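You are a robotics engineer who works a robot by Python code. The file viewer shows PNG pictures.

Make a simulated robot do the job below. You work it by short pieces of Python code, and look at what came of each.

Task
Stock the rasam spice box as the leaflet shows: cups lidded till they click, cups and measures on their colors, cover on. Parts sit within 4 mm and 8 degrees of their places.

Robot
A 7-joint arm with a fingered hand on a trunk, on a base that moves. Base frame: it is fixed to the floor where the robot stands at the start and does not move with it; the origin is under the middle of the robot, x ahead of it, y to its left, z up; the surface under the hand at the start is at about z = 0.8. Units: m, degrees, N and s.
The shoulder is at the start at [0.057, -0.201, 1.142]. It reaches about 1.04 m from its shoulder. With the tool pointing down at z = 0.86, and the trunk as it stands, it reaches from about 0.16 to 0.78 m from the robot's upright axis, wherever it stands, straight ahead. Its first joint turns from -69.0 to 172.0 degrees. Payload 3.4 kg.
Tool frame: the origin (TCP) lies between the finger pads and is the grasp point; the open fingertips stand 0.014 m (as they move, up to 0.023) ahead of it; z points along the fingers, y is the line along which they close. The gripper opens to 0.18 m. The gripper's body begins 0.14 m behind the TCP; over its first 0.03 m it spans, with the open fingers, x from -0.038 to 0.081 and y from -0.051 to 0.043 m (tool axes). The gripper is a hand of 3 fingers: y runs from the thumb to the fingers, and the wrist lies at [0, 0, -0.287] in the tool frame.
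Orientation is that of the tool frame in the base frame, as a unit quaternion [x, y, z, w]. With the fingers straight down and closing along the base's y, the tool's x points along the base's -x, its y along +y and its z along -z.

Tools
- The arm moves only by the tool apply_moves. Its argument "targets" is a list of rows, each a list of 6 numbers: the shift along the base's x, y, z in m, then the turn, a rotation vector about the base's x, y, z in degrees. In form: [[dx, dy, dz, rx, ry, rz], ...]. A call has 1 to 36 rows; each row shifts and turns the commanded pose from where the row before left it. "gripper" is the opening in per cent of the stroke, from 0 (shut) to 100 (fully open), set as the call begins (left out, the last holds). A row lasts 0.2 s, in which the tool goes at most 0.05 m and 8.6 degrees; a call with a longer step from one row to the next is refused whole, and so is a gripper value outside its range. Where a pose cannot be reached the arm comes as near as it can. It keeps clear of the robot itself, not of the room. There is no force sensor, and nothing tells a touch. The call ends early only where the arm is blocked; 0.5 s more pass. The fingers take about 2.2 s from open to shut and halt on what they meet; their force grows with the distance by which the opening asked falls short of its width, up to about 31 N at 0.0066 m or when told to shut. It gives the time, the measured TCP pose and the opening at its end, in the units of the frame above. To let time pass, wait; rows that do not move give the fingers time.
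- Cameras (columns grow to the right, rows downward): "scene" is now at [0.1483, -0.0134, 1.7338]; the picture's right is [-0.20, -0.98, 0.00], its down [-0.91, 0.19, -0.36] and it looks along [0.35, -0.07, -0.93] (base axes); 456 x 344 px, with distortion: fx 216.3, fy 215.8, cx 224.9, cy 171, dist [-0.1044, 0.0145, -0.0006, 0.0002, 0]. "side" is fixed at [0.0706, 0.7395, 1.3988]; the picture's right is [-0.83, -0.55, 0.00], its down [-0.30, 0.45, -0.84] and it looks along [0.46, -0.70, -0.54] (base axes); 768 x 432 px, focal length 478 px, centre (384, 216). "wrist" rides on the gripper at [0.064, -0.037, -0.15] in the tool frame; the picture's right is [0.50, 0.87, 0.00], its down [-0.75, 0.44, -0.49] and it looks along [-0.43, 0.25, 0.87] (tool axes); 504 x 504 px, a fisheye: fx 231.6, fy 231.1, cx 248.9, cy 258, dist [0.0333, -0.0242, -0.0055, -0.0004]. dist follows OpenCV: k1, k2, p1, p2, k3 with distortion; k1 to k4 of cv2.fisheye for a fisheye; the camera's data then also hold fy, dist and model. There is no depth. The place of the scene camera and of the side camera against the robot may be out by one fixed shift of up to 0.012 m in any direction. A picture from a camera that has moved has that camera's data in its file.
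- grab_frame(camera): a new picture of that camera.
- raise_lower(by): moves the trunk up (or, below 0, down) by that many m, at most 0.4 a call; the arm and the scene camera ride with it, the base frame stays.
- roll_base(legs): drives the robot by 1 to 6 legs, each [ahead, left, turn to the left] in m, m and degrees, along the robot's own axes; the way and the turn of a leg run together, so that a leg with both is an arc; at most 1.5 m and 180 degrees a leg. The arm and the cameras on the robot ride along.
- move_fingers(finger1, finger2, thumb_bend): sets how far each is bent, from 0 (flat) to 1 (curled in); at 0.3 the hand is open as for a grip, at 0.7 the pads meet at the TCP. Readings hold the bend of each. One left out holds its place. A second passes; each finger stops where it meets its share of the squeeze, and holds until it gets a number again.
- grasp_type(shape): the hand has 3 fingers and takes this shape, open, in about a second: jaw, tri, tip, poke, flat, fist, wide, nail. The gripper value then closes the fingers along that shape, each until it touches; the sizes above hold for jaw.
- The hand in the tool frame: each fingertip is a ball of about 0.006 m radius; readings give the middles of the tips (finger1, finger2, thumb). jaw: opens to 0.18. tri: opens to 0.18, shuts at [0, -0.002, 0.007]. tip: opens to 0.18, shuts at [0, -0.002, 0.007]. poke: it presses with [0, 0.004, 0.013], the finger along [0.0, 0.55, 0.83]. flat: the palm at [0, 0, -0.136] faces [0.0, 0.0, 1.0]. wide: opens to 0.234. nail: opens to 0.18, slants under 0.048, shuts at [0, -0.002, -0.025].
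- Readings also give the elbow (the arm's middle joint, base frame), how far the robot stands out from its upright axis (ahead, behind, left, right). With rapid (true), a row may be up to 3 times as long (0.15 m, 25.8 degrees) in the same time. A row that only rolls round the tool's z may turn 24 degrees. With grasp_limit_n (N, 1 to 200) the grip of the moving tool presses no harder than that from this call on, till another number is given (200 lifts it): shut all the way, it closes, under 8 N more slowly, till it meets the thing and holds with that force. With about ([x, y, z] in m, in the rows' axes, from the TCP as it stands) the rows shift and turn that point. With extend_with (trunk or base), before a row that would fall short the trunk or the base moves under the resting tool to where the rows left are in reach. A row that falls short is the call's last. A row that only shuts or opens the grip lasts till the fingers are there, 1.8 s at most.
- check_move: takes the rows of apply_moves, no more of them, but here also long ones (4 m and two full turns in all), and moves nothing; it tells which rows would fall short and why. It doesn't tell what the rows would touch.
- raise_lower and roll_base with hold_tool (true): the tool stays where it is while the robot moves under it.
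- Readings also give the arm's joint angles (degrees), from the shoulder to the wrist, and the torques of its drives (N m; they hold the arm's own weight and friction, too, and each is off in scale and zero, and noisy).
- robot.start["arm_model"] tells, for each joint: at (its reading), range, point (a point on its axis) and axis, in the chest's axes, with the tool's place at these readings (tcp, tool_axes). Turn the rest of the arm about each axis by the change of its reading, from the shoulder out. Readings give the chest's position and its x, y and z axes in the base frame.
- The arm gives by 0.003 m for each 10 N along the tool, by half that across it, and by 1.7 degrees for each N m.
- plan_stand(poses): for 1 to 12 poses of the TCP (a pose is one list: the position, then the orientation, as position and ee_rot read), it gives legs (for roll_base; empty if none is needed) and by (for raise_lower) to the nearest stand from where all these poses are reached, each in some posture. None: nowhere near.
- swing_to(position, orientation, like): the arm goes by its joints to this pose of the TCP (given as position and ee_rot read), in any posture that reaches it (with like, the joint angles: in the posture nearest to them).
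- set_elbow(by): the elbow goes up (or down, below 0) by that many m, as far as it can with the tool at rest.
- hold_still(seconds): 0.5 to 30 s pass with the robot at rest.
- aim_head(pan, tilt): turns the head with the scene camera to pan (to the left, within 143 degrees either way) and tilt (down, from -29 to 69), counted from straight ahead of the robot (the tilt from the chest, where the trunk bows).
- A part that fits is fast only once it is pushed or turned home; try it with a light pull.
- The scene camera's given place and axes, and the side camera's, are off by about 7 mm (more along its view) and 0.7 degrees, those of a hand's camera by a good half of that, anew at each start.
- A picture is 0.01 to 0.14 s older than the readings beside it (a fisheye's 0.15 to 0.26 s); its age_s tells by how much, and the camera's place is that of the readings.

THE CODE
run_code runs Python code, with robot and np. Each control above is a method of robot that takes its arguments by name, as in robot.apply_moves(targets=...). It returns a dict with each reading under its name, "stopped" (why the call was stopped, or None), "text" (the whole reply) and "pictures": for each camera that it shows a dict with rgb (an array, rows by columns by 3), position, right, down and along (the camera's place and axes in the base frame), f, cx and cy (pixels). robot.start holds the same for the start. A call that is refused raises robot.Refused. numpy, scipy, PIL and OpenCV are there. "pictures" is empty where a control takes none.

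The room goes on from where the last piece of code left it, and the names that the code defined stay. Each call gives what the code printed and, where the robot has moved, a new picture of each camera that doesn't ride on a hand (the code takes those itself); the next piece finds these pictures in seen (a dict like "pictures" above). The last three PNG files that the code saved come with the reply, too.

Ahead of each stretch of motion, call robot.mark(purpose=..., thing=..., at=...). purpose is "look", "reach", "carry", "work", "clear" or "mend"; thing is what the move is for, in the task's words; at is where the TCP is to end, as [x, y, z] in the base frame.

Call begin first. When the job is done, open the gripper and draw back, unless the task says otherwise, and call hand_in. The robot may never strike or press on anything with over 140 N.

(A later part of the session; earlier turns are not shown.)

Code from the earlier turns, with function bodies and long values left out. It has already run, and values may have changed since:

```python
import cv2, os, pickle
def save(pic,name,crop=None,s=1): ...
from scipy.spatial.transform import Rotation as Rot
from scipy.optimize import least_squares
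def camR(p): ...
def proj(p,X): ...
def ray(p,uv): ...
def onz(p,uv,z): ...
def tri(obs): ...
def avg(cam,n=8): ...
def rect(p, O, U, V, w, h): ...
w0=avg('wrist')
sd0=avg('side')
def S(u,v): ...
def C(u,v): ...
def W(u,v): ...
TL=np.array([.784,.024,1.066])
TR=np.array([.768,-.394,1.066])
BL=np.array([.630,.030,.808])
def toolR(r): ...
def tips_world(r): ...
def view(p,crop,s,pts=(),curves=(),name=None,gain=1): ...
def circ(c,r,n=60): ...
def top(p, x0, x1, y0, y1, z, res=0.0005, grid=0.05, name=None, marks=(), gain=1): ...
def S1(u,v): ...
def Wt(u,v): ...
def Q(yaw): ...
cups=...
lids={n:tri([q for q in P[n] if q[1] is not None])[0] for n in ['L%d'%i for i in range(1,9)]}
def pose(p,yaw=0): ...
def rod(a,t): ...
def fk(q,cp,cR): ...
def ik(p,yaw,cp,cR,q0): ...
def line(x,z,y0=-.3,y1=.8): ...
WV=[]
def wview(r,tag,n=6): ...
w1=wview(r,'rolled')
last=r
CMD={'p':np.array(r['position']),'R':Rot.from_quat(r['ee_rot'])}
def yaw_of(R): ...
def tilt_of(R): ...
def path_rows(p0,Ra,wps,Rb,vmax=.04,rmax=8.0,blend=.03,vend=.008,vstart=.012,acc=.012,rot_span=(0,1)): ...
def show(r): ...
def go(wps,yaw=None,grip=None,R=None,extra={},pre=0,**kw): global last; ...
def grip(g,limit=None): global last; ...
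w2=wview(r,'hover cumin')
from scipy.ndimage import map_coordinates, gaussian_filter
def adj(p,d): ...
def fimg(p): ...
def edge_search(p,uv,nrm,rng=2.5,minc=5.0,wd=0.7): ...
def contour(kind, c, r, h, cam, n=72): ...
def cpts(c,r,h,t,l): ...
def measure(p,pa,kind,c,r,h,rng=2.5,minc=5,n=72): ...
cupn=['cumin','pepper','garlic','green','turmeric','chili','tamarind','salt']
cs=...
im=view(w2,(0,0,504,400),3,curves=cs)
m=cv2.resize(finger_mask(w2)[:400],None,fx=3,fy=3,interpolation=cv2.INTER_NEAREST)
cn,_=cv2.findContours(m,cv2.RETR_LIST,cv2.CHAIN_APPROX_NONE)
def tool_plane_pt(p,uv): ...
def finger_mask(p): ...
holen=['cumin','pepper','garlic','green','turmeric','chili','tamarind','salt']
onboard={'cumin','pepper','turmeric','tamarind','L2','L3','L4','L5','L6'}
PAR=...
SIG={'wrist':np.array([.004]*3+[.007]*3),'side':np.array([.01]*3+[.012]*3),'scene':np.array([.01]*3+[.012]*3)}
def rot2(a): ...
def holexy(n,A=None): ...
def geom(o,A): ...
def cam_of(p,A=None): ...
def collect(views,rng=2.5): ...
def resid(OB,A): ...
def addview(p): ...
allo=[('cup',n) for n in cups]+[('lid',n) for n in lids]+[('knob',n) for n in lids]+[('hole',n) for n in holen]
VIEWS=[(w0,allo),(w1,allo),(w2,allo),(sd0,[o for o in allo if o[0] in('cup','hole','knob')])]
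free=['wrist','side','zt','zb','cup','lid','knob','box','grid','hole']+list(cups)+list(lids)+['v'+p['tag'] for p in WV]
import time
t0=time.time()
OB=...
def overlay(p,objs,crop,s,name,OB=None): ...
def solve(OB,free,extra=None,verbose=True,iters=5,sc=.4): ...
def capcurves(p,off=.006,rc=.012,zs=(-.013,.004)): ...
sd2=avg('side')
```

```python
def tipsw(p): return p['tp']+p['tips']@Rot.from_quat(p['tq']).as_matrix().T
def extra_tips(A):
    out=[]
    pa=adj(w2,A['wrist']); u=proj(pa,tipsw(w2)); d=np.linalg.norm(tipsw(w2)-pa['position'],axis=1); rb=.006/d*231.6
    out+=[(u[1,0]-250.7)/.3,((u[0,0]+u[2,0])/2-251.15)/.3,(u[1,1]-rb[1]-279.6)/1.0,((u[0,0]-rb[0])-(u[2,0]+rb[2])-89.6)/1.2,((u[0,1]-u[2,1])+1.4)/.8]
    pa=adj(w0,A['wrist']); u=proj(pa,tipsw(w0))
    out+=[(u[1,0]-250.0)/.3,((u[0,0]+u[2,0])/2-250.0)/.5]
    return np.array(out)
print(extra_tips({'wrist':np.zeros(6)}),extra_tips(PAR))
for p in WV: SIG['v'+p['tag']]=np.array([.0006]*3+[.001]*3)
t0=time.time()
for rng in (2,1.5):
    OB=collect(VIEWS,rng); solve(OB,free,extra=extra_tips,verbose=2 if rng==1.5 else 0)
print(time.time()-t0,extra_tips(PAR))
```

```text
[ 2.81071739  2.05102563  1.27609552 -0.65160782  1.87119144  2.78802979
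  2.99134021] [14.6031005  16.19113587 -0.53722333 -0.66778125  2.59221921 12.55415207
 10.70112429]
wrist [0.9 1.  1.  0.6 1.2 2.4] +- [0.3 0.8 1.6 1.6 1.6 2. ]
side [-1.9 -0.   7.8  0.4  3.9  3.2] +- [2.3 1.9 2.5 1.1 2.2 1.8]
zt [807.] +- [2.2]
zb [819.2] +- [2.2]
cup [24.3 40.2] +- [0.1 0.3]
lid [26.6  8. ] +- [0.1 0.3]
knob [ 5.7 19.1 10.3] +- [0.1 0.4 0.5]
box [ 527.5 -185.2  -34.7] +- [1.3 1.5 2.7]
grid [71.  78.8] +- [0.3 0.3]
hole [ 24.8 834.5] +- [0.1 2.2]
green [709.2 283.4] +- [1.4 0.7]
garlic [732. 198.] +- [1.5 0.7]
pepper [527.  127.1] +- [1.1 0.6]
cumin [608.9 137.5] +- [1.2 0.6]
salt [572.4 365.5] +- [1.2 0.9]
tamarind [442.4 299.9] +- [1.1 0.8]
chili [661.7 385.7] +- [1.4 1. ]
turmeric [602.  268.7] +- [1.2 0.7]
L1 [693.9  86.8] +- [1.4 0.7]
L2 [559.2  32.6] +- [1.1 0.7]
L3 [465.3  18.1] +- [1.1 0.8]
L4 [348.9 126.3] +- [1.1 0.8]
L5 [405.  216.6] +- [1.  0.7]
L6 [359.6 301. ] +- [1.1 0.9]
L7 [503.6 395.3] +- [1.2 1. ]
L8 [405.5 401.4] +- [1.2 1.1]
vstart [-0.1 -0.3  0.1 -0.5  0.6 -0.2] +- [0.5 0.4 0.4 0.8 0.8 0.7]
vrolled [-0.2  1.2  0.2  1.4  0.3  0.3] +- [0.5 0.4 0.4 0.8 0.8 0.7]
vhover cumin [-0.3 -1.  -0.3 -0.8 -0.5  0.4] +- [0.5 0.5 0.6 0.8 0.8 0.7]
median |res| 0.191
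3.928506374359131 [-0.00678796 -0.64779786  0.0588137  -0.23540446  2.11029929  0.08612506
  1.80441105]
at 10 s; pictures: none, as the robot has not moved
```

```python
def sync(rot=False):
    CMD['p']=np.array(last['position'])
    if rot: CMD['R']=Rot.from_quat(last['ee_rot'])
def tipcircle(r):
    T=np.array(r['fingertips']); A=np.c_[2*T[:,:2],np.ones(3)]; s=np.linalg.solve(A,(T[:,:2]**2).sum(1)); return s[:2],np.sqrt(s[2]+s[0]**2+s[1]**2)
sync(True)
r=go([.6089,.1375,.858],yaw=-35,vend=.006)
w3=wview(r,'at cumin'); 
r=grip(0,limit=12); print(tipcircle(r))
w4=wview(r,'grip cumin')
view(cam_of(w3),(130,130,380,360),4,name='a.png');view(cam_of(w4),(130,130,380,360),4,name='b.png');
view(cam_of(avg('side')),(290,170,380,260),10,name='c.png');
```

```text
t 11.5 pos [0.6088, 0.1351, 0.8569] err mm [-0.1 -2.4 -1.1] yaw -35.1 tilt [-0.14 -0.07] w 0.0747 stopped None
   q [104.0, 44.0, -98.5, 107.3, 93.4, -85.2, 8.6] tau [22.96, -0.01, 9.47, 0.19, -0.84, -0.26, -0.15] base [-0.0005, 0.3108, 1.0]
t 13.2 pos [0.6088, 0.1353, 0.8571] err mm [-0.1 -2.2 -0.9] yaw -35.1 tilt [0. 0.] w 0.045 stopped None
   q [104.0, 44.1, -98.5, 107.3, 93.4, -85.1, 8.7] tau [23.61, 0.13, 8.79, -0.32, -0.82, -0.26, -0.33] base [-0.0005, 0.3108, 1.0]
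   tips [[0.0239, 0.0145, 0.0065], [-0.026, 0.0149, 0.0068], [-0.0004, -0.0265, 0.0059]]
(array([-0.00115462,  0.00164835]), np.float64(0.028158462833765295))
at 13 s; pictures: scene, side, a.png, b.png, c.png
```

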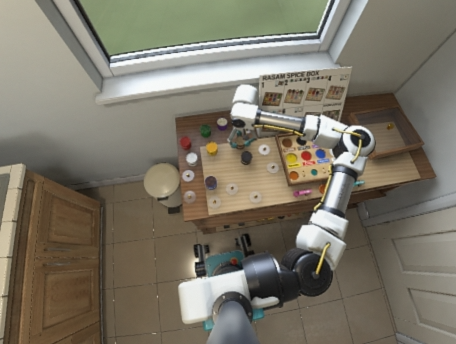

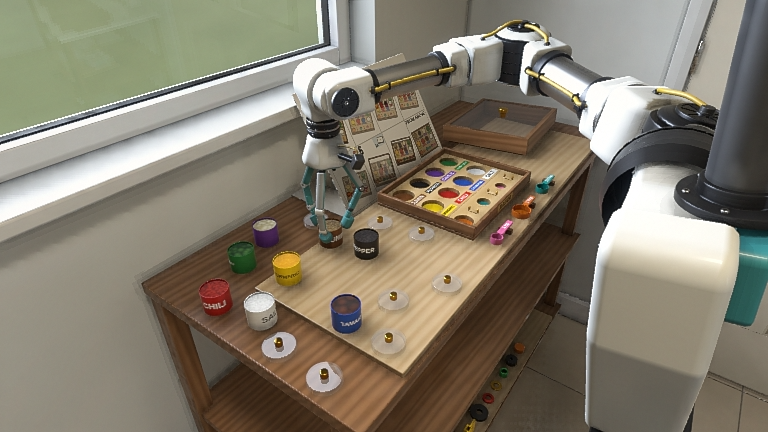

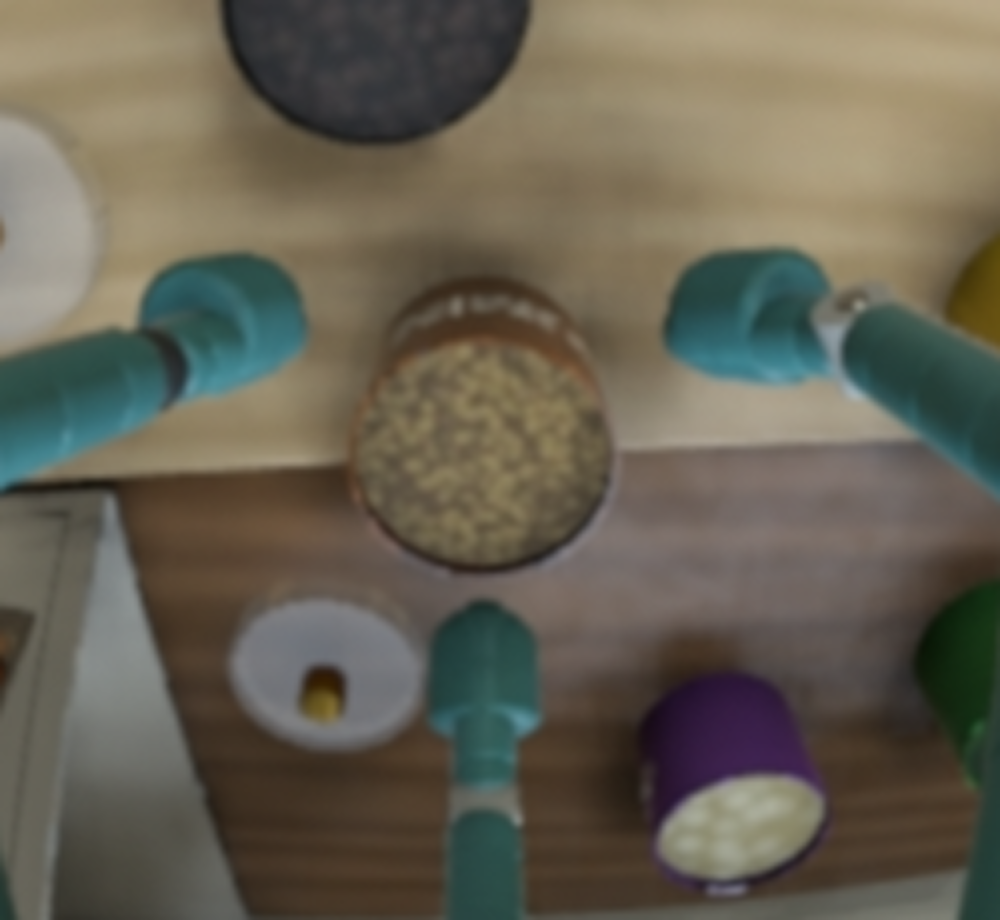

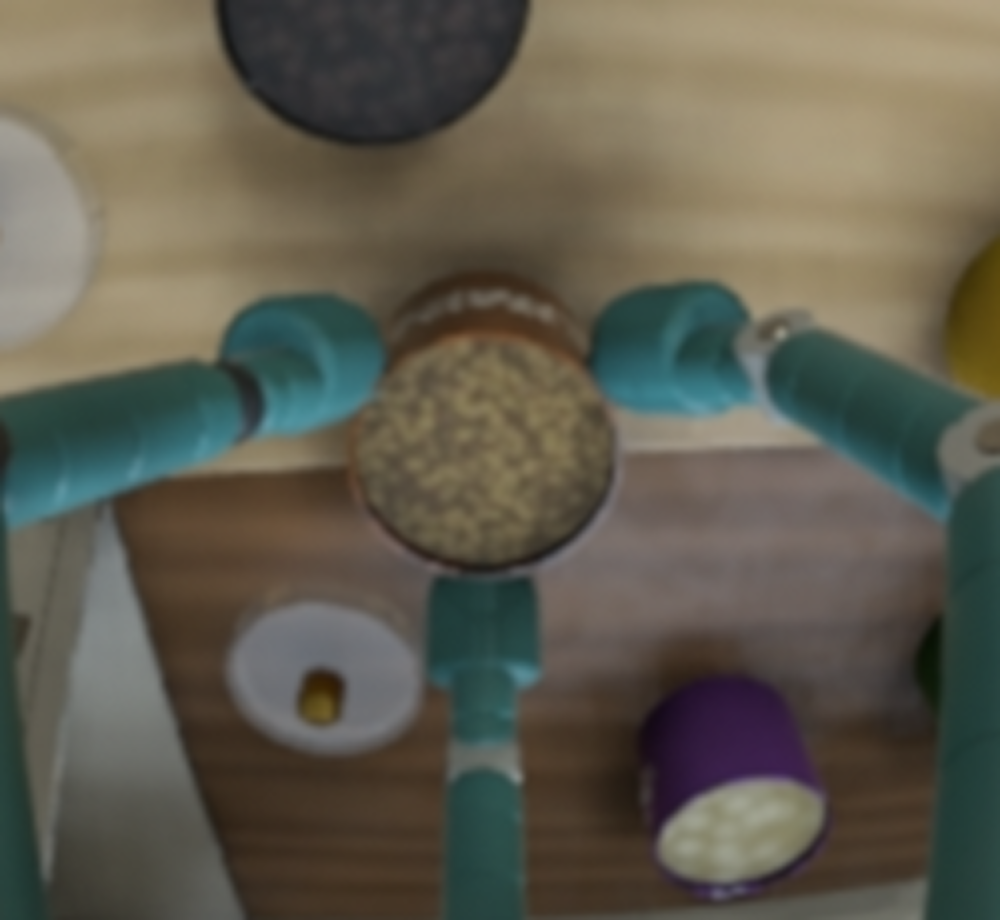

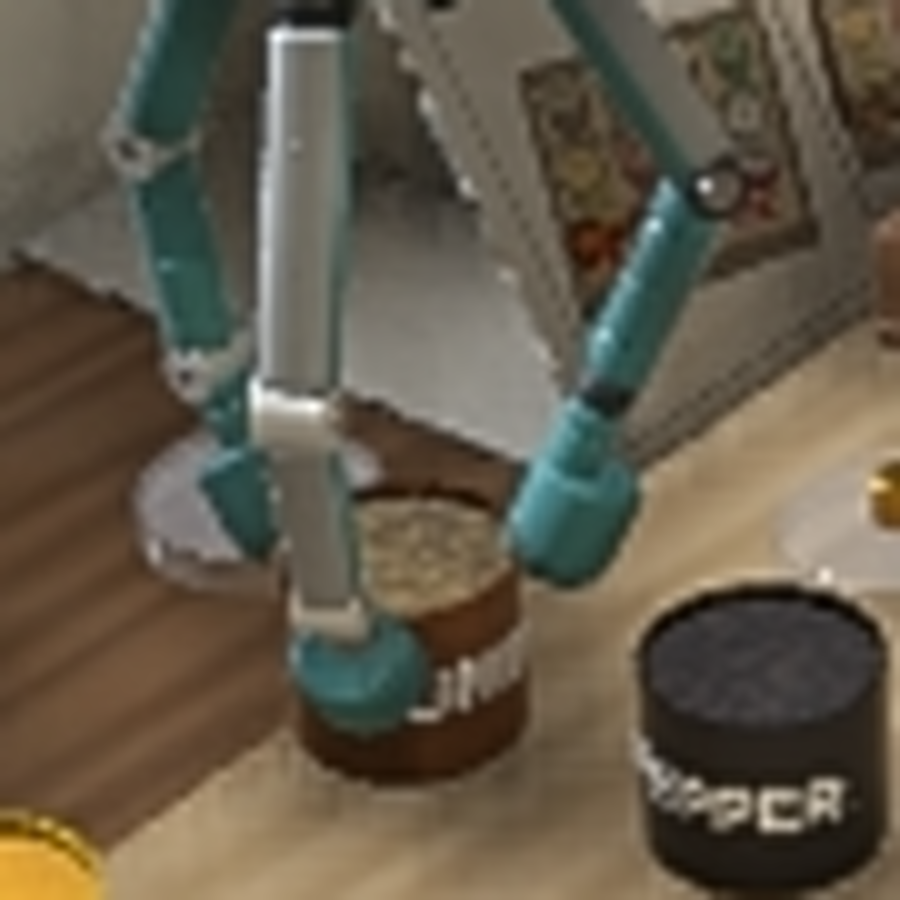

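```python
CMD['p']=np.array([.6096,.1349,.8561])
for p in WV:
    R=Rot.from_quat(p['tq']).as_matrix(); print(p['tag'],np.round(R.T@(p['position']-p['tp'])*1000,1))
h=holexy('cumin'); print(h)
robot.mark(purpose='carry',thing='cumin cup',at=[float(h[0]),float(h[1]),.864])
r=go([[.6096,.1349,.925],[h[0],h[1],.925],[h[0],h[1],.895]],yaw=-30,vend=.005)
print(r['fingertips'],tipcircle(r))
w5=wview(r,'over cumin hole'); save(w5,'a.png',s=3)
R=Rot.from_quat(w5['tq']).as_matrix(); print(np.round(R.T@(w5['position']-w5['tp'])*1000,1))
a=rect(cam_of(w5),TL,TR-TL,BL-TL,1400,1000); save(a,'l2.png')
```

```text
start [  62.3  -38.6 -149.1]
rolled [  65.8  -37.9 -147.4]
hover cumin [  62.8  -38.1 -148.9]
at cumin [  65.2  -36.5 -148.7]
grip cumin [  65.1  -36.3 -148.9]
[ 0.5705542  -0.08016936]
t 15.9 pos [0.5697, -0.0809, 0.8948] err mm [-0.9 -0.7 -0.2] yaw -30.4 tilt [-0.12 -0.44] w 0.045 stopped None
   q [106.9, 67.9, -96.0, 108.5, 94.0, -92.3, -18.4] tau [18.03, -2.74, 8.88, -0.08, -0.94, -0.26, -0.17] base [-0.0005, 0.3108, 1.0]
[[0.0239, 0.0145, 0.0065], [-0.027, 0.0137, 0.007], [-0.0004, -0.0265, 0.0059]] (array([-0.00135617,  0.00176781]), np.float64(0.0282839723464489))
[  63.5  -38.3 -149.3]
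at 16 s; pictures: scene, side, a.png, l2.png
```

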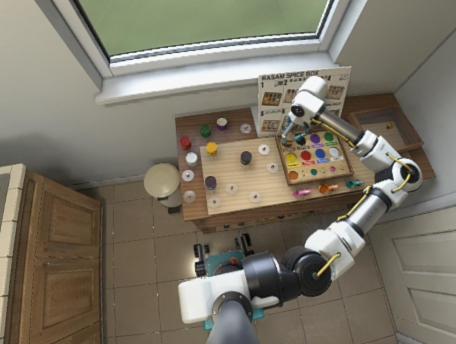

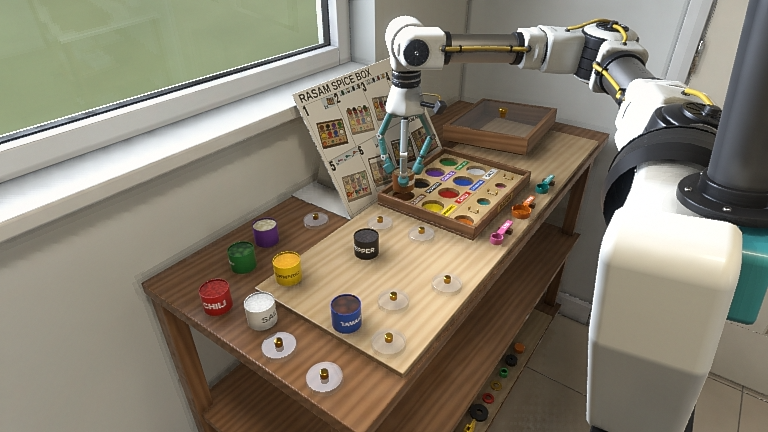

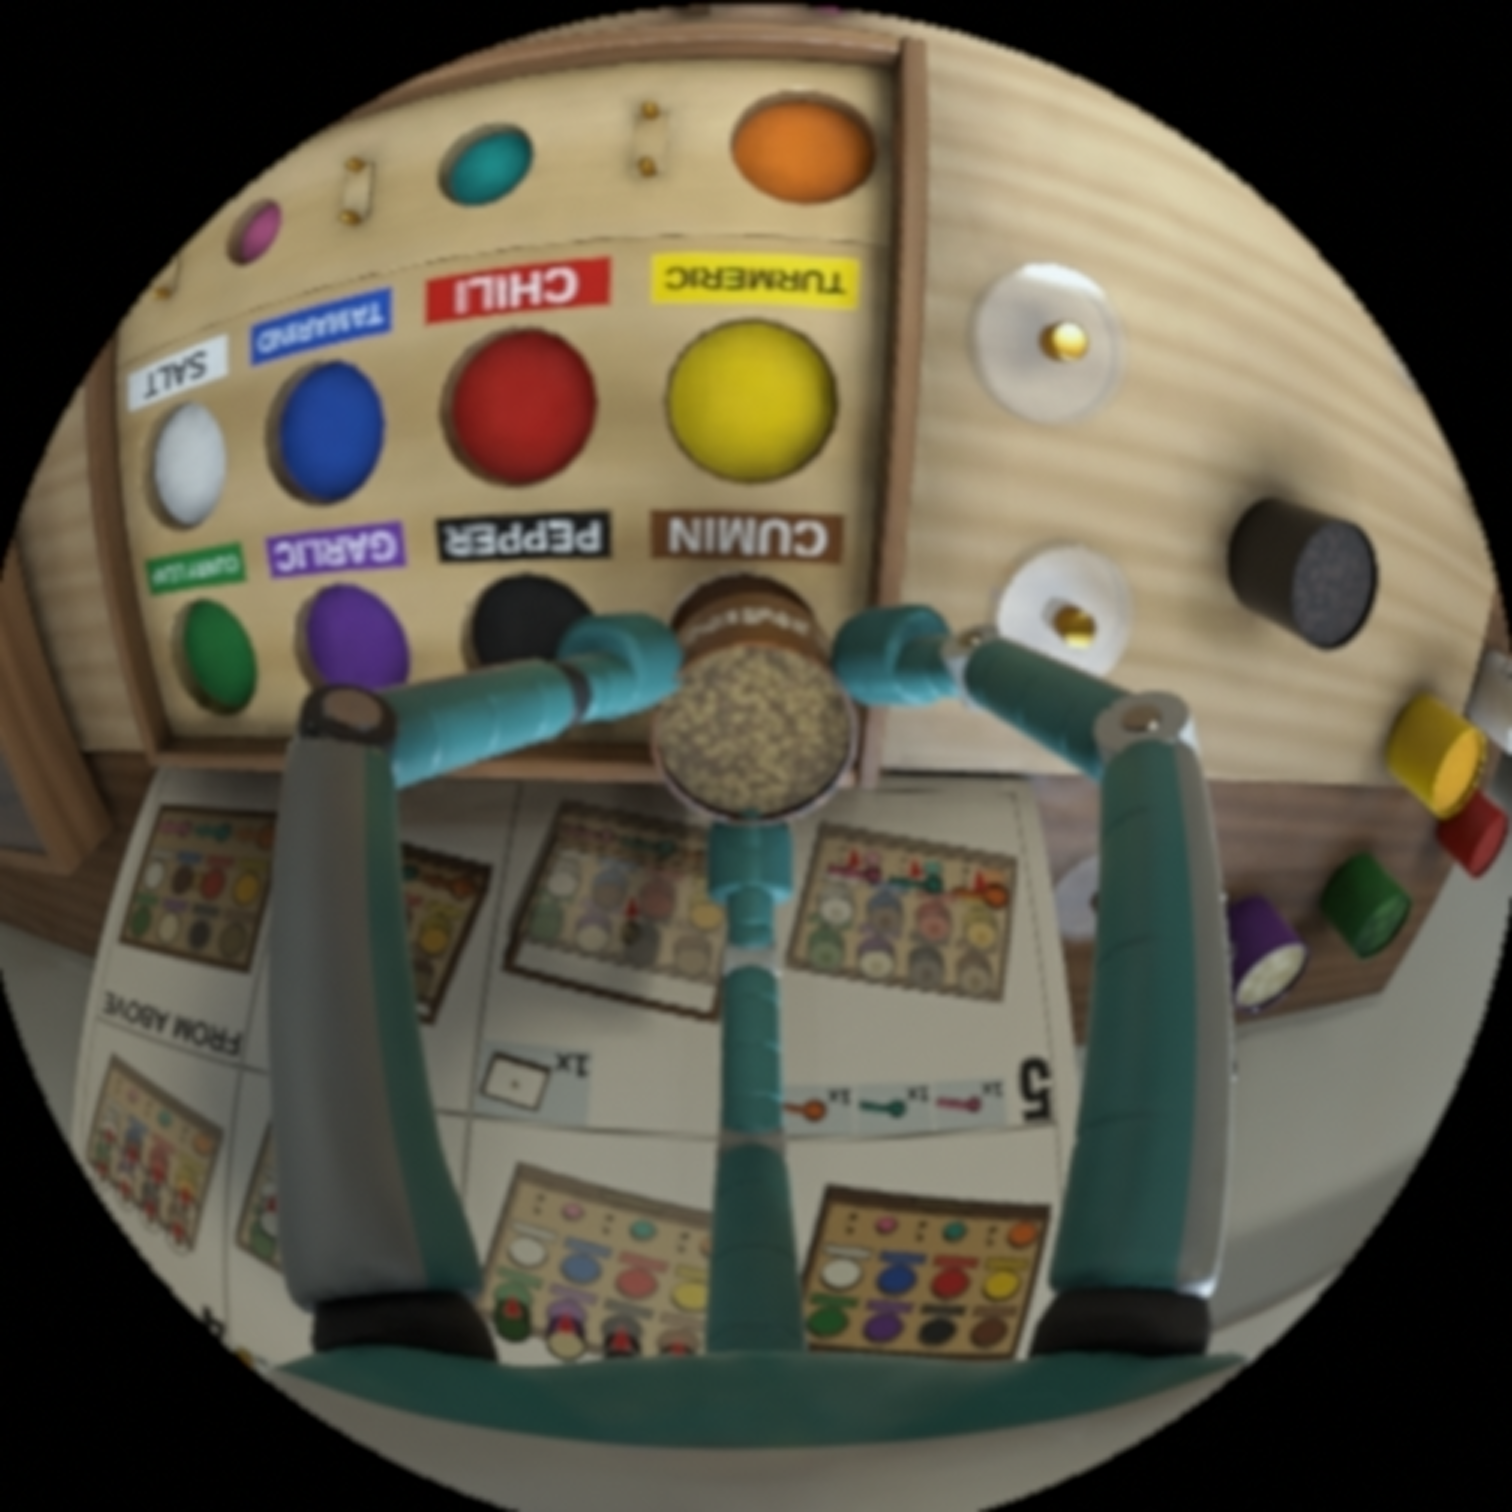

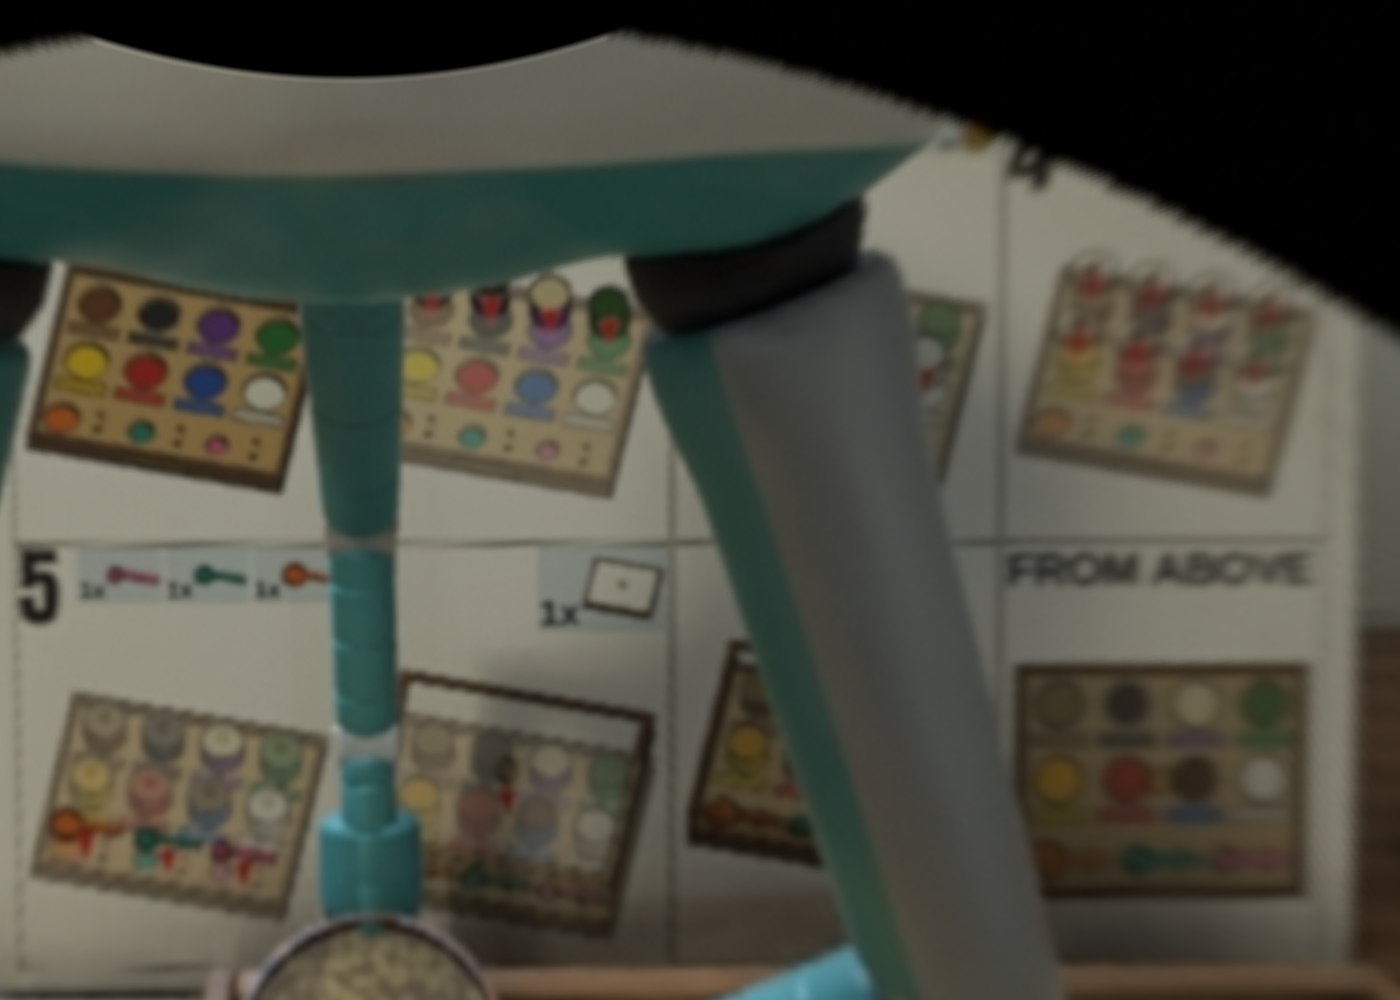

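```python
for i in range(3):
    g=robot.grab_frame(camera='wrist'); print({k:v for k,v in g.items() if k not in('pictures',)}, g['pictures']['wrist']['position'])
for p in WV:
    R=Rot.from_quat(p['tq']).as_matrix(); print(p['tag'],np.round(camR(p)@R,4).ravel())
view(cam_of(w5),(190,160,310,290),10,name='a.png',gain=1.5)
view(cam_of(avg('side')),(365,140,445,215),12,name='b.png',gain=1.4);
```

```text
{'stopped': None, 'text': 'taken', 'taken': ''} [ 0.4959 -0.0807  1.0443]
{'stopped': None, 'text': 'taken', 'taken': ''} [ 0.4959 -0.0807  1.0443]
{'stopped': None, 'text': 'taken', 'taken': ''} [ 0.4959 -0.0807  1.0443]
start [ 0.5009  0.8655 -0.0025 -0.753   0.4344 -0.4943 -0.4265  0.2495  0.8694]
rolled [ 5.025e-01  8.646e-01 -1.000e-04 -7.535e-01  4.378e-01 -4.904e-01
 -4.240e-01  2.465e-01  8.715e-01]
hover cumin [ 0.4981  0.8672  0.0019 -0.7541  0.4342 -0.4929 -0.4283  0.244   0.8701]
at cumin [ 0.499   0.8666 -0.0009 -0.753   0.4331 -0.4953 -0.4288  0.2479  0.8687]
grip cumin [ 4.989e-01  8.667e-01 -2.000e-04 -7.537e-01  4.337e-01 -4.938e-01
 -4.279e-01  2.465e-01  8.696e-01]
over cumin hole [ 0.4998  0.8662 -0.0024 -0.754   0.4336 -0.4933 -0.4261  0.2483  0.8698]
at 16 s; pictures: a.png, b.png
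```

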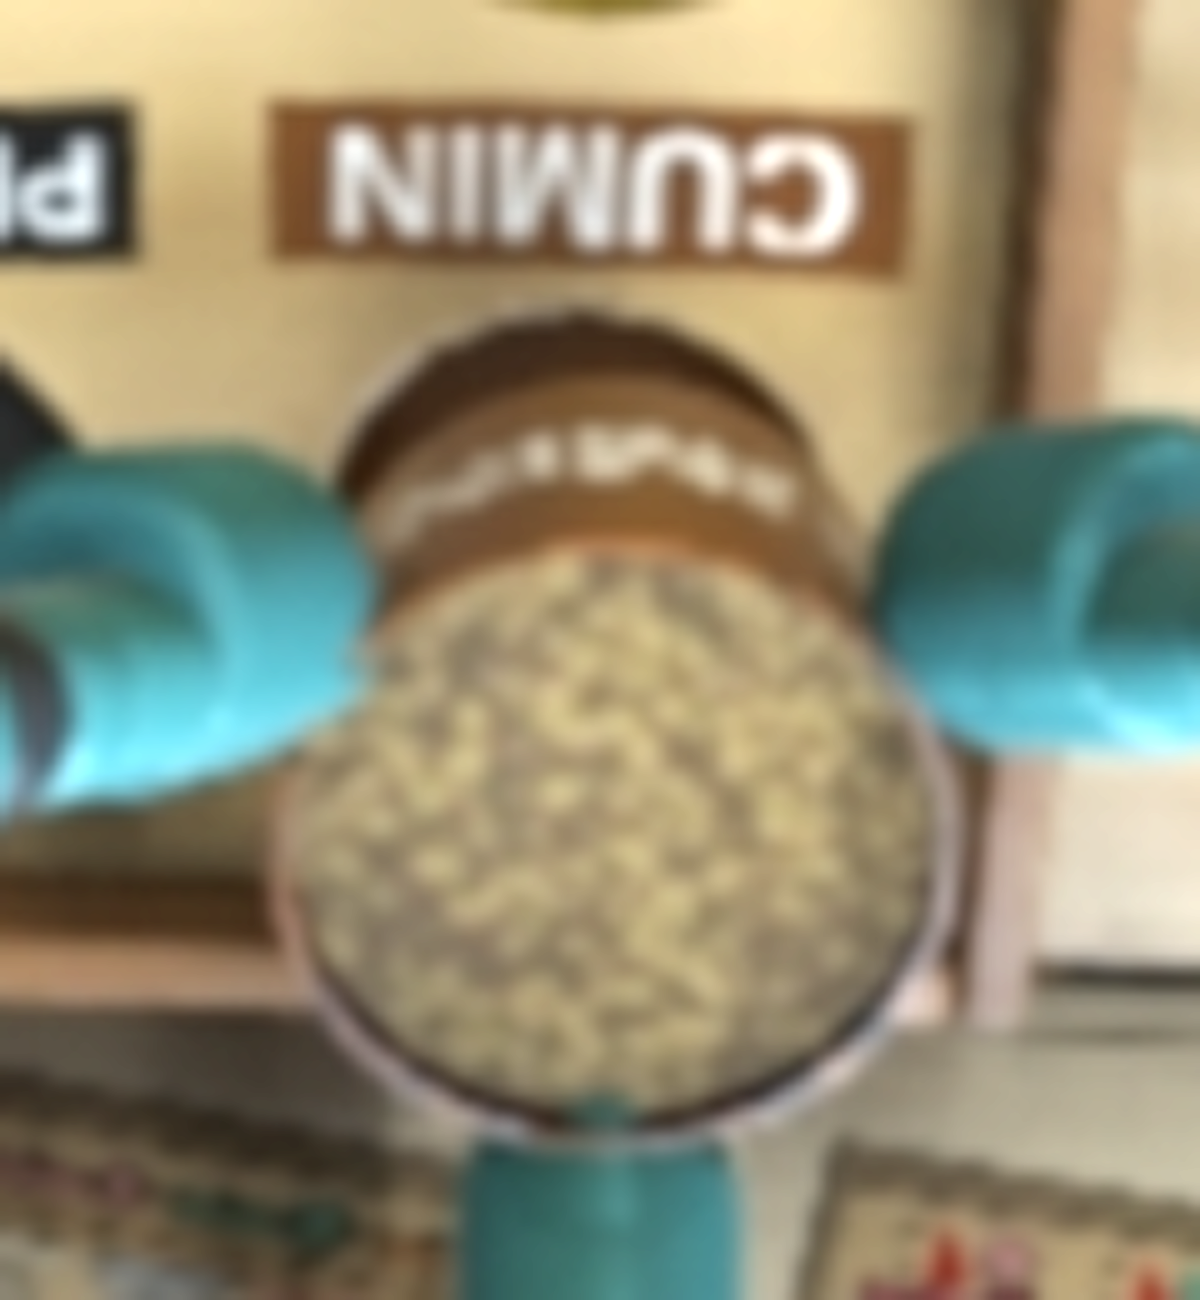

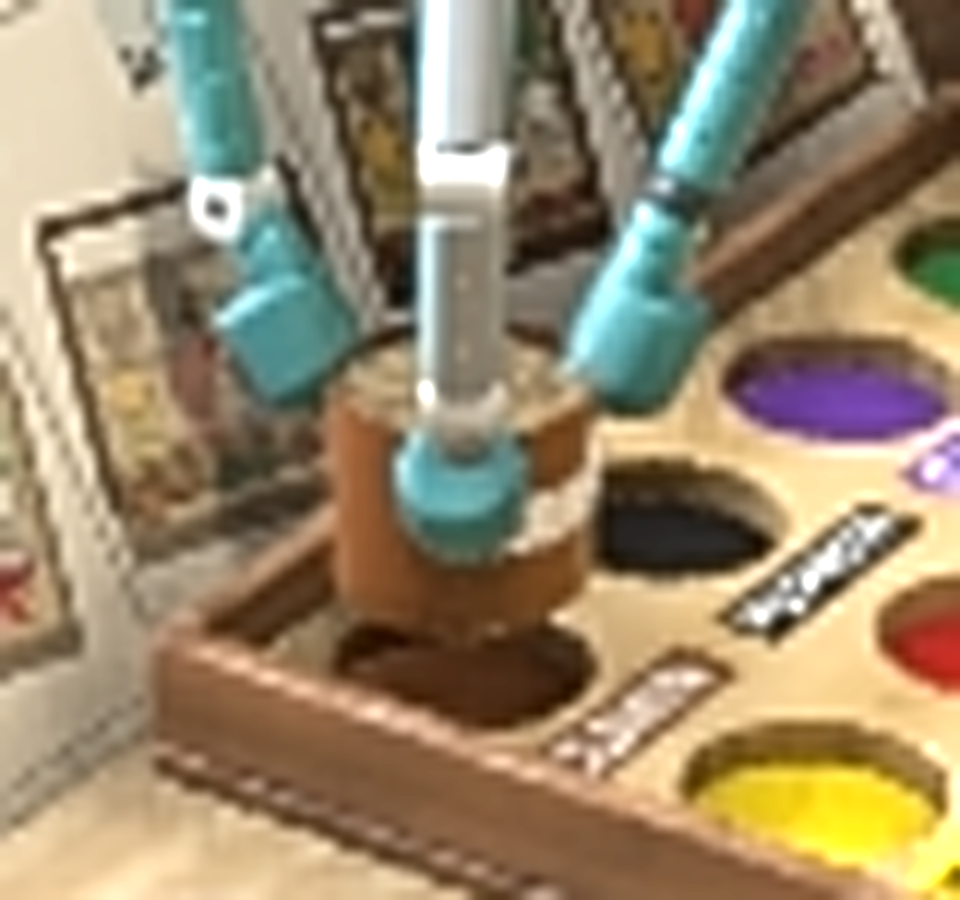

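```python
MR=Rot.from_matrix(np.array([[.5,.8660,0],[-.7535,.4350,-.4930],[-.4270,.2465,.8700]])).as_matrix(); MP=np.array([.064,-.037,-.15])
def fixtool(p):
    R=camR(p).T@MR; p['rp']=p.get('rp',p['tp']); p['tq']=Rot.from_matrix(R).as_quat(); p['tp']=p['position']-R@MP; p.pop('mask2',None)
for p in WV: fixtool(p); print(p['tag'],p['tp'].round(4),p['rp'],np.round(tilt_of(Rot.from_quat(p['tq'])),2))
def wview(r,tag,n=6):
    p=avg('wrist',n); p['tag']=tag+'#%d'%len(WV); p['tp']=np.array(r['position']); p['tips']=np.array(r['fingertips']); fixtool(p); WV.append(p); addview(p); return p
def addview(p):
    PAR['v'+p['tag']]=np.zeros(6); SIG['v'+p['tag']]=np.array([.0006]*3+[.0012]*3)
for p in WV: addview(p)
PAR['label']=np.array([-.0385,.030,.007])
# generic shapes: each object gives 3D points for its contour parameters (t,l)
def basis(n):
    n=n/np.linalg.norm(n); a=np.array([1.,0,0])-n[0]*n; a/=np.linalg.norm(a); return a,np.cross(n,a),n
def pts_of(o,A,t,l):
    k,n=o[:2]
    if k=='label':
        c=holexy(n,A); off,hl,hw=A['label']; s=np.floor(t).astype(int)%4; f=(t-np.floor(t))*2-1
        x=np.choose(s,[hw+0*f,-f*hw,-hw+0*f,f*hw])+off; y=np.choose(s,[f*hl,hl+0*f,-f*hl,-hl+0*f])
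        return np.c_[c+np.c_[x,y]@rot2(A['box'][2]).T,np.full(len(t),A['hole'][1])]
    if k=='held':
        v=A[n]; a,b,u=basis(np.array([v[3],v[4],1.])); r_=np.where(l<0,A['rin'][0],A['cup'][0]); 
        return v[:3]+r_[:,None]*(np.cos(t)[:,None]*a+np.sin(t)[:,None]*b)-(np.maximum(l,0)*A['cup'][1])[:,None]*u
    if k in SHAPES: return SHAPES[k][0](o,A,t,l)
    _,c,r_,h=geom(o,A); return cpts(c,r_,h,t,l)
SHAPES={}
def params_of(o,pa):
    k,n=o[:2]
    if k=='label':
        t=np.r_[np.linspace(.08,.92,14),1+np.linspace(.3,.7,3),2+np.linspace(.08,.92,14),3+np.linspace(.3,.7,3)]; return t,0*t
    if k=='held':
        c=PAR[n][:3]; t,l=contour('cyl',c,PAR['cup'][0],0,pa['position'],90)
        return np.r_[t,t[l==1]],np.r_[l,-np.ones((l==1).sum())]
    if k in SHAPES: return SHAPES[k][1](o,pa)
    kk,c,r_,h=geom(o,PAR); px=r_/np.linalg.norm(c-pa['position'])*pa['f']
    return contour(kk,c,r_,h,pa['position'],int(np.clip(px*3,16,72)))
def collect(views,rng=2.5):
    OB=[]
    for vw in views:
        p,objs=vw[:2]; pa=cam_of(p); mask=finger_mask(p).copy(); H,Wd=mask.shape
        occ=np.zeros_like(mask)
        for X in (vw[2] if len(vw)>2 else []):
            cv2.fillConvexPoly(occ,cv2.convexHull(np.round(proj(pa,X)).astype(np.int32)),1)
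        occ=cv2.dilate(occ,np.ones((5,5),np.uint8))
        for o in objs:
            t,l=params_of(o,pa)
            if len(t)==0: continue
            X=pts_of(o,PAR,t,l); uv=proj(pa,X); tg=proj(pa,pts_of(o,PAR,t+.003,l))-uv; nr=np.stack([tg[:,1],-tg[:,0]],-1); nr/=np.linalg.norm(nr,axis=1,keepdims=True)+1e-12
            ins=(uv[:,0]>5)&(uv[:,0]<Wd-6)&(uv[:,1]>5)&(uv[:,1]<H-6)&((X-pa['position'])@pa['along']>0)
            t,l,uv,nr=t[ins],l[ins],uv[ins],nr[ins]
            if len(t)<4: continue
            e,ok,g=edge_search(p,uv,nr,min(rng,1.5) if o[0]=='label' else rng,3 if 'lid' in o[0] else 5)
            iy,ix=np.round(uv[:,1]).astype(int),np.round(uv[:,0]).astype(int)
            ok&=mask[iy,ix]==0
            if not o[0].startswith('h') or o[0]=='hole': ok&=occ[iy,ix]==0
            if ok.sum()>3: OB.append((p,o,t[ok],l[ok],e[ok],nr[ok]))
    return OB
def resid(OB,A):
    cams={}; out=[]
    for p,o,t,l,e,nr in OB:
        if id(p) not in cams: cams[id(p)]=cam_of(p,A)
        out.append(((proj(cams[id(p)],pts_of(o,A,t,l))-e)*nr).sum(1))
    return out
def overlay(p,objs,crop,s,name,OB=None,gain=1.2):
    pa=cam_of(p); im=view(pa,crop,s,gain=gain)
    for o in objs:
        t,l=params_of(o,pa)
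        if len(t)==0: continue
        for dt in (0,):
            for u in (proj(pa,pts_of(o,PAR,t+dt,l))-crop[:2]+.5)*s-.5: cv2.circle(im,(int(u[0]+.5),int(u[1]+.5)),2,(255,0,255),-1)
    for q,o,t,l,e,nr in OB or []:
        if q is p:
            for u in (e-crop[:2]+.5)*s-.5: cv2.circle(im,(int(u[0]+.5),int(u[1]+.5)),1,(0,255,0),-1)
    if name: save(im,name)
    return im
def cylpts(c,r_,h): return np.vstack([circ(c,r_,24),circ(np.array(c)-[0,0,h],r_,24)])
labs=[('label',n) for n in holen]; holes=[('hole',n) for n in holen]
nocum=[o for o in allo if o!=('cup','cumin')]
PAR['rin']=np.array([.0228]); PAR['H5']=np.r_[w5['tp']+[.001,.001,0],0,0]
VIEWS=[(w0,allo+labs),(w1,allo+labs),(w2,allo+labs),(w3,allo+labs),(w5,nocum+labs,[cylpts(PAR['H5'][:3],.025,.041)]),(sd0,[o for o in allo if o[0] in('cup','hole','knob')])]
free=['wrist','side','zt','zb','cup','lid','knob','box','grid','hole','label']+list(cups)+list(lids)+['v'+v[0]['tag'] for v in VIEWS[:-1]]
for rng in (3,2,1.5):
    OB=collect(VIEWS,rng); solve(OB,free,extra=extra_tips,verbose=2 if rng==1.5 else 0)
print(extra_tips(PAR))
for rng in (3,2,1.2):
    OH=collect([(w5,[('held','H5')])],rng); solve(OH,['H5','rin'],verbose=rng<1.5)
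overlay(w5,nocum+labs,(20,60,400,290),4,'a.png',OB); overlay(w5,[('held','H5'),('hole','cumin')],(190,160,310,290),10,'b.png',OH);
```

```text
start [0.5561 0.2392 1.1307] [0.5545 0.2403 1.1315] [-0.12  0.05]
rolled [0.5523 0.255  1.1297] [0.5545 0.256  1.1325] [-0.15  0.03]
hover cumin [0.6077 0.1346 0.9257] [0.6073 0.1366 0.9269] [-0.2   0.07]
at cumin [0.6085 0.1363 0.8558] [0.6088 0.1351 0.8569] [ 0.01 -0.03]
grip cumin [0.6085 0.1364 0.8561] [0.6088 0.1353 0.8571] [0.05 0.01]
over cumin hole [ 0.5695 -0.082   0.8942] [ 0.5697 -0.0809  0.8948] [-0.1 -0.3]
wrist [-1.3  0.8  2.5  2.  -0.2  2.7] +- [0.3 0.7 1.5 1.  1.2 1.6]
side [-0.8  3.8  0.9  0.4  5.   2.3] +- [1.9 1.6 1.7 1.  1.7 1.4]
zt [799.6] +- [1.7]
zb [811.5] +- [1.6]
cup [24.7 40.9] +- [0.1 0.2]
lid [27.1  8. ] +- [0.1 0.2]
knob [ 5.8 19.1 10.4] +- [0.1 0.3 0.4]
box [ 529.4 -191.2  -34. ] +- [1.1 0.7 1.9]
grid [71.8 79.9] +- [0.2 0.2]
hole [ 25.5 827.2] +- [0.1 1.6]
label [-39.6  29.8   6.4] +- [0.1 0.1 0. ]
green [713.6 283.8] +- [1.2 0.6]
garlic [737.  197.1] +- [1.2 0.5]
pepper [528.8 125.2] +- [0.9 0.4]
cumin [612.4 135.2] +- [1.  0.4]
salt [574.8 366.9] +- [1.1 0.6]
tamarind [443.1 300.2] +- [1.  0.6]
chili [665.2 387.3] +- [1.2 0.7]
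turmeric [604.8 268.8] +- [1.  0.5]
L1 [698.4  84.4] +- [1.1 0.4]
L2 [561.7  29.2] +- [1.  0.4]
L3 [466.5  14.6] +- [0.9 0.5]
L4 [348.5 124.1] +- [0.9 0.6]
L5 [405.5 215.9] +- [0.9 0.6]
L6 [359.1 301.3] +- [1.  0.7]
L7 [505.1 397. ] +- [1.1 0.7]
L8 [405.6 403.2] +- [1.1 0.8]
vstart [ 0.  -0.4 -0.2 -0.7  0.7 -0. ] +- [0.5 0.4 0.4 0.9 0.8 0.7]
vrolled [-0.   1.  -0.2  1.6  0.3  0.4] +- [0.5 0.4 0.4 0.9 0.8 0.7]
vhover cumin [-0.  -1.4  2.4  0.2 -0.3  0. ] +- [0.4 0.3 0.3 0.8 0.7 0.6]
vat cumin [-0.3  0.8 -1.1 -1.2 -0.6  0.6] +- [0.4 0.3 0.4 0.8 0.7 0.6]
vover cumin hole [ 0.2 -0.  -0.8  0.1  0.1 -0.3] +- [0.5 0.4 0.4 1.  0.8 0.7]
median |res| 0.201
[-0.91545316 -0.87405496 -0.12806372 -0.13314401  2.38890023  0.68978695
  2.3267585 ]
H5 [572.6 -81.7 891.1  19.6  12. ] +- [ 1.8  0.2  1.8 38.9  7.5]
rin [24.] +- [1.4]
median |res| 0.123
at 16 s; pictures: a.png, b.png
```

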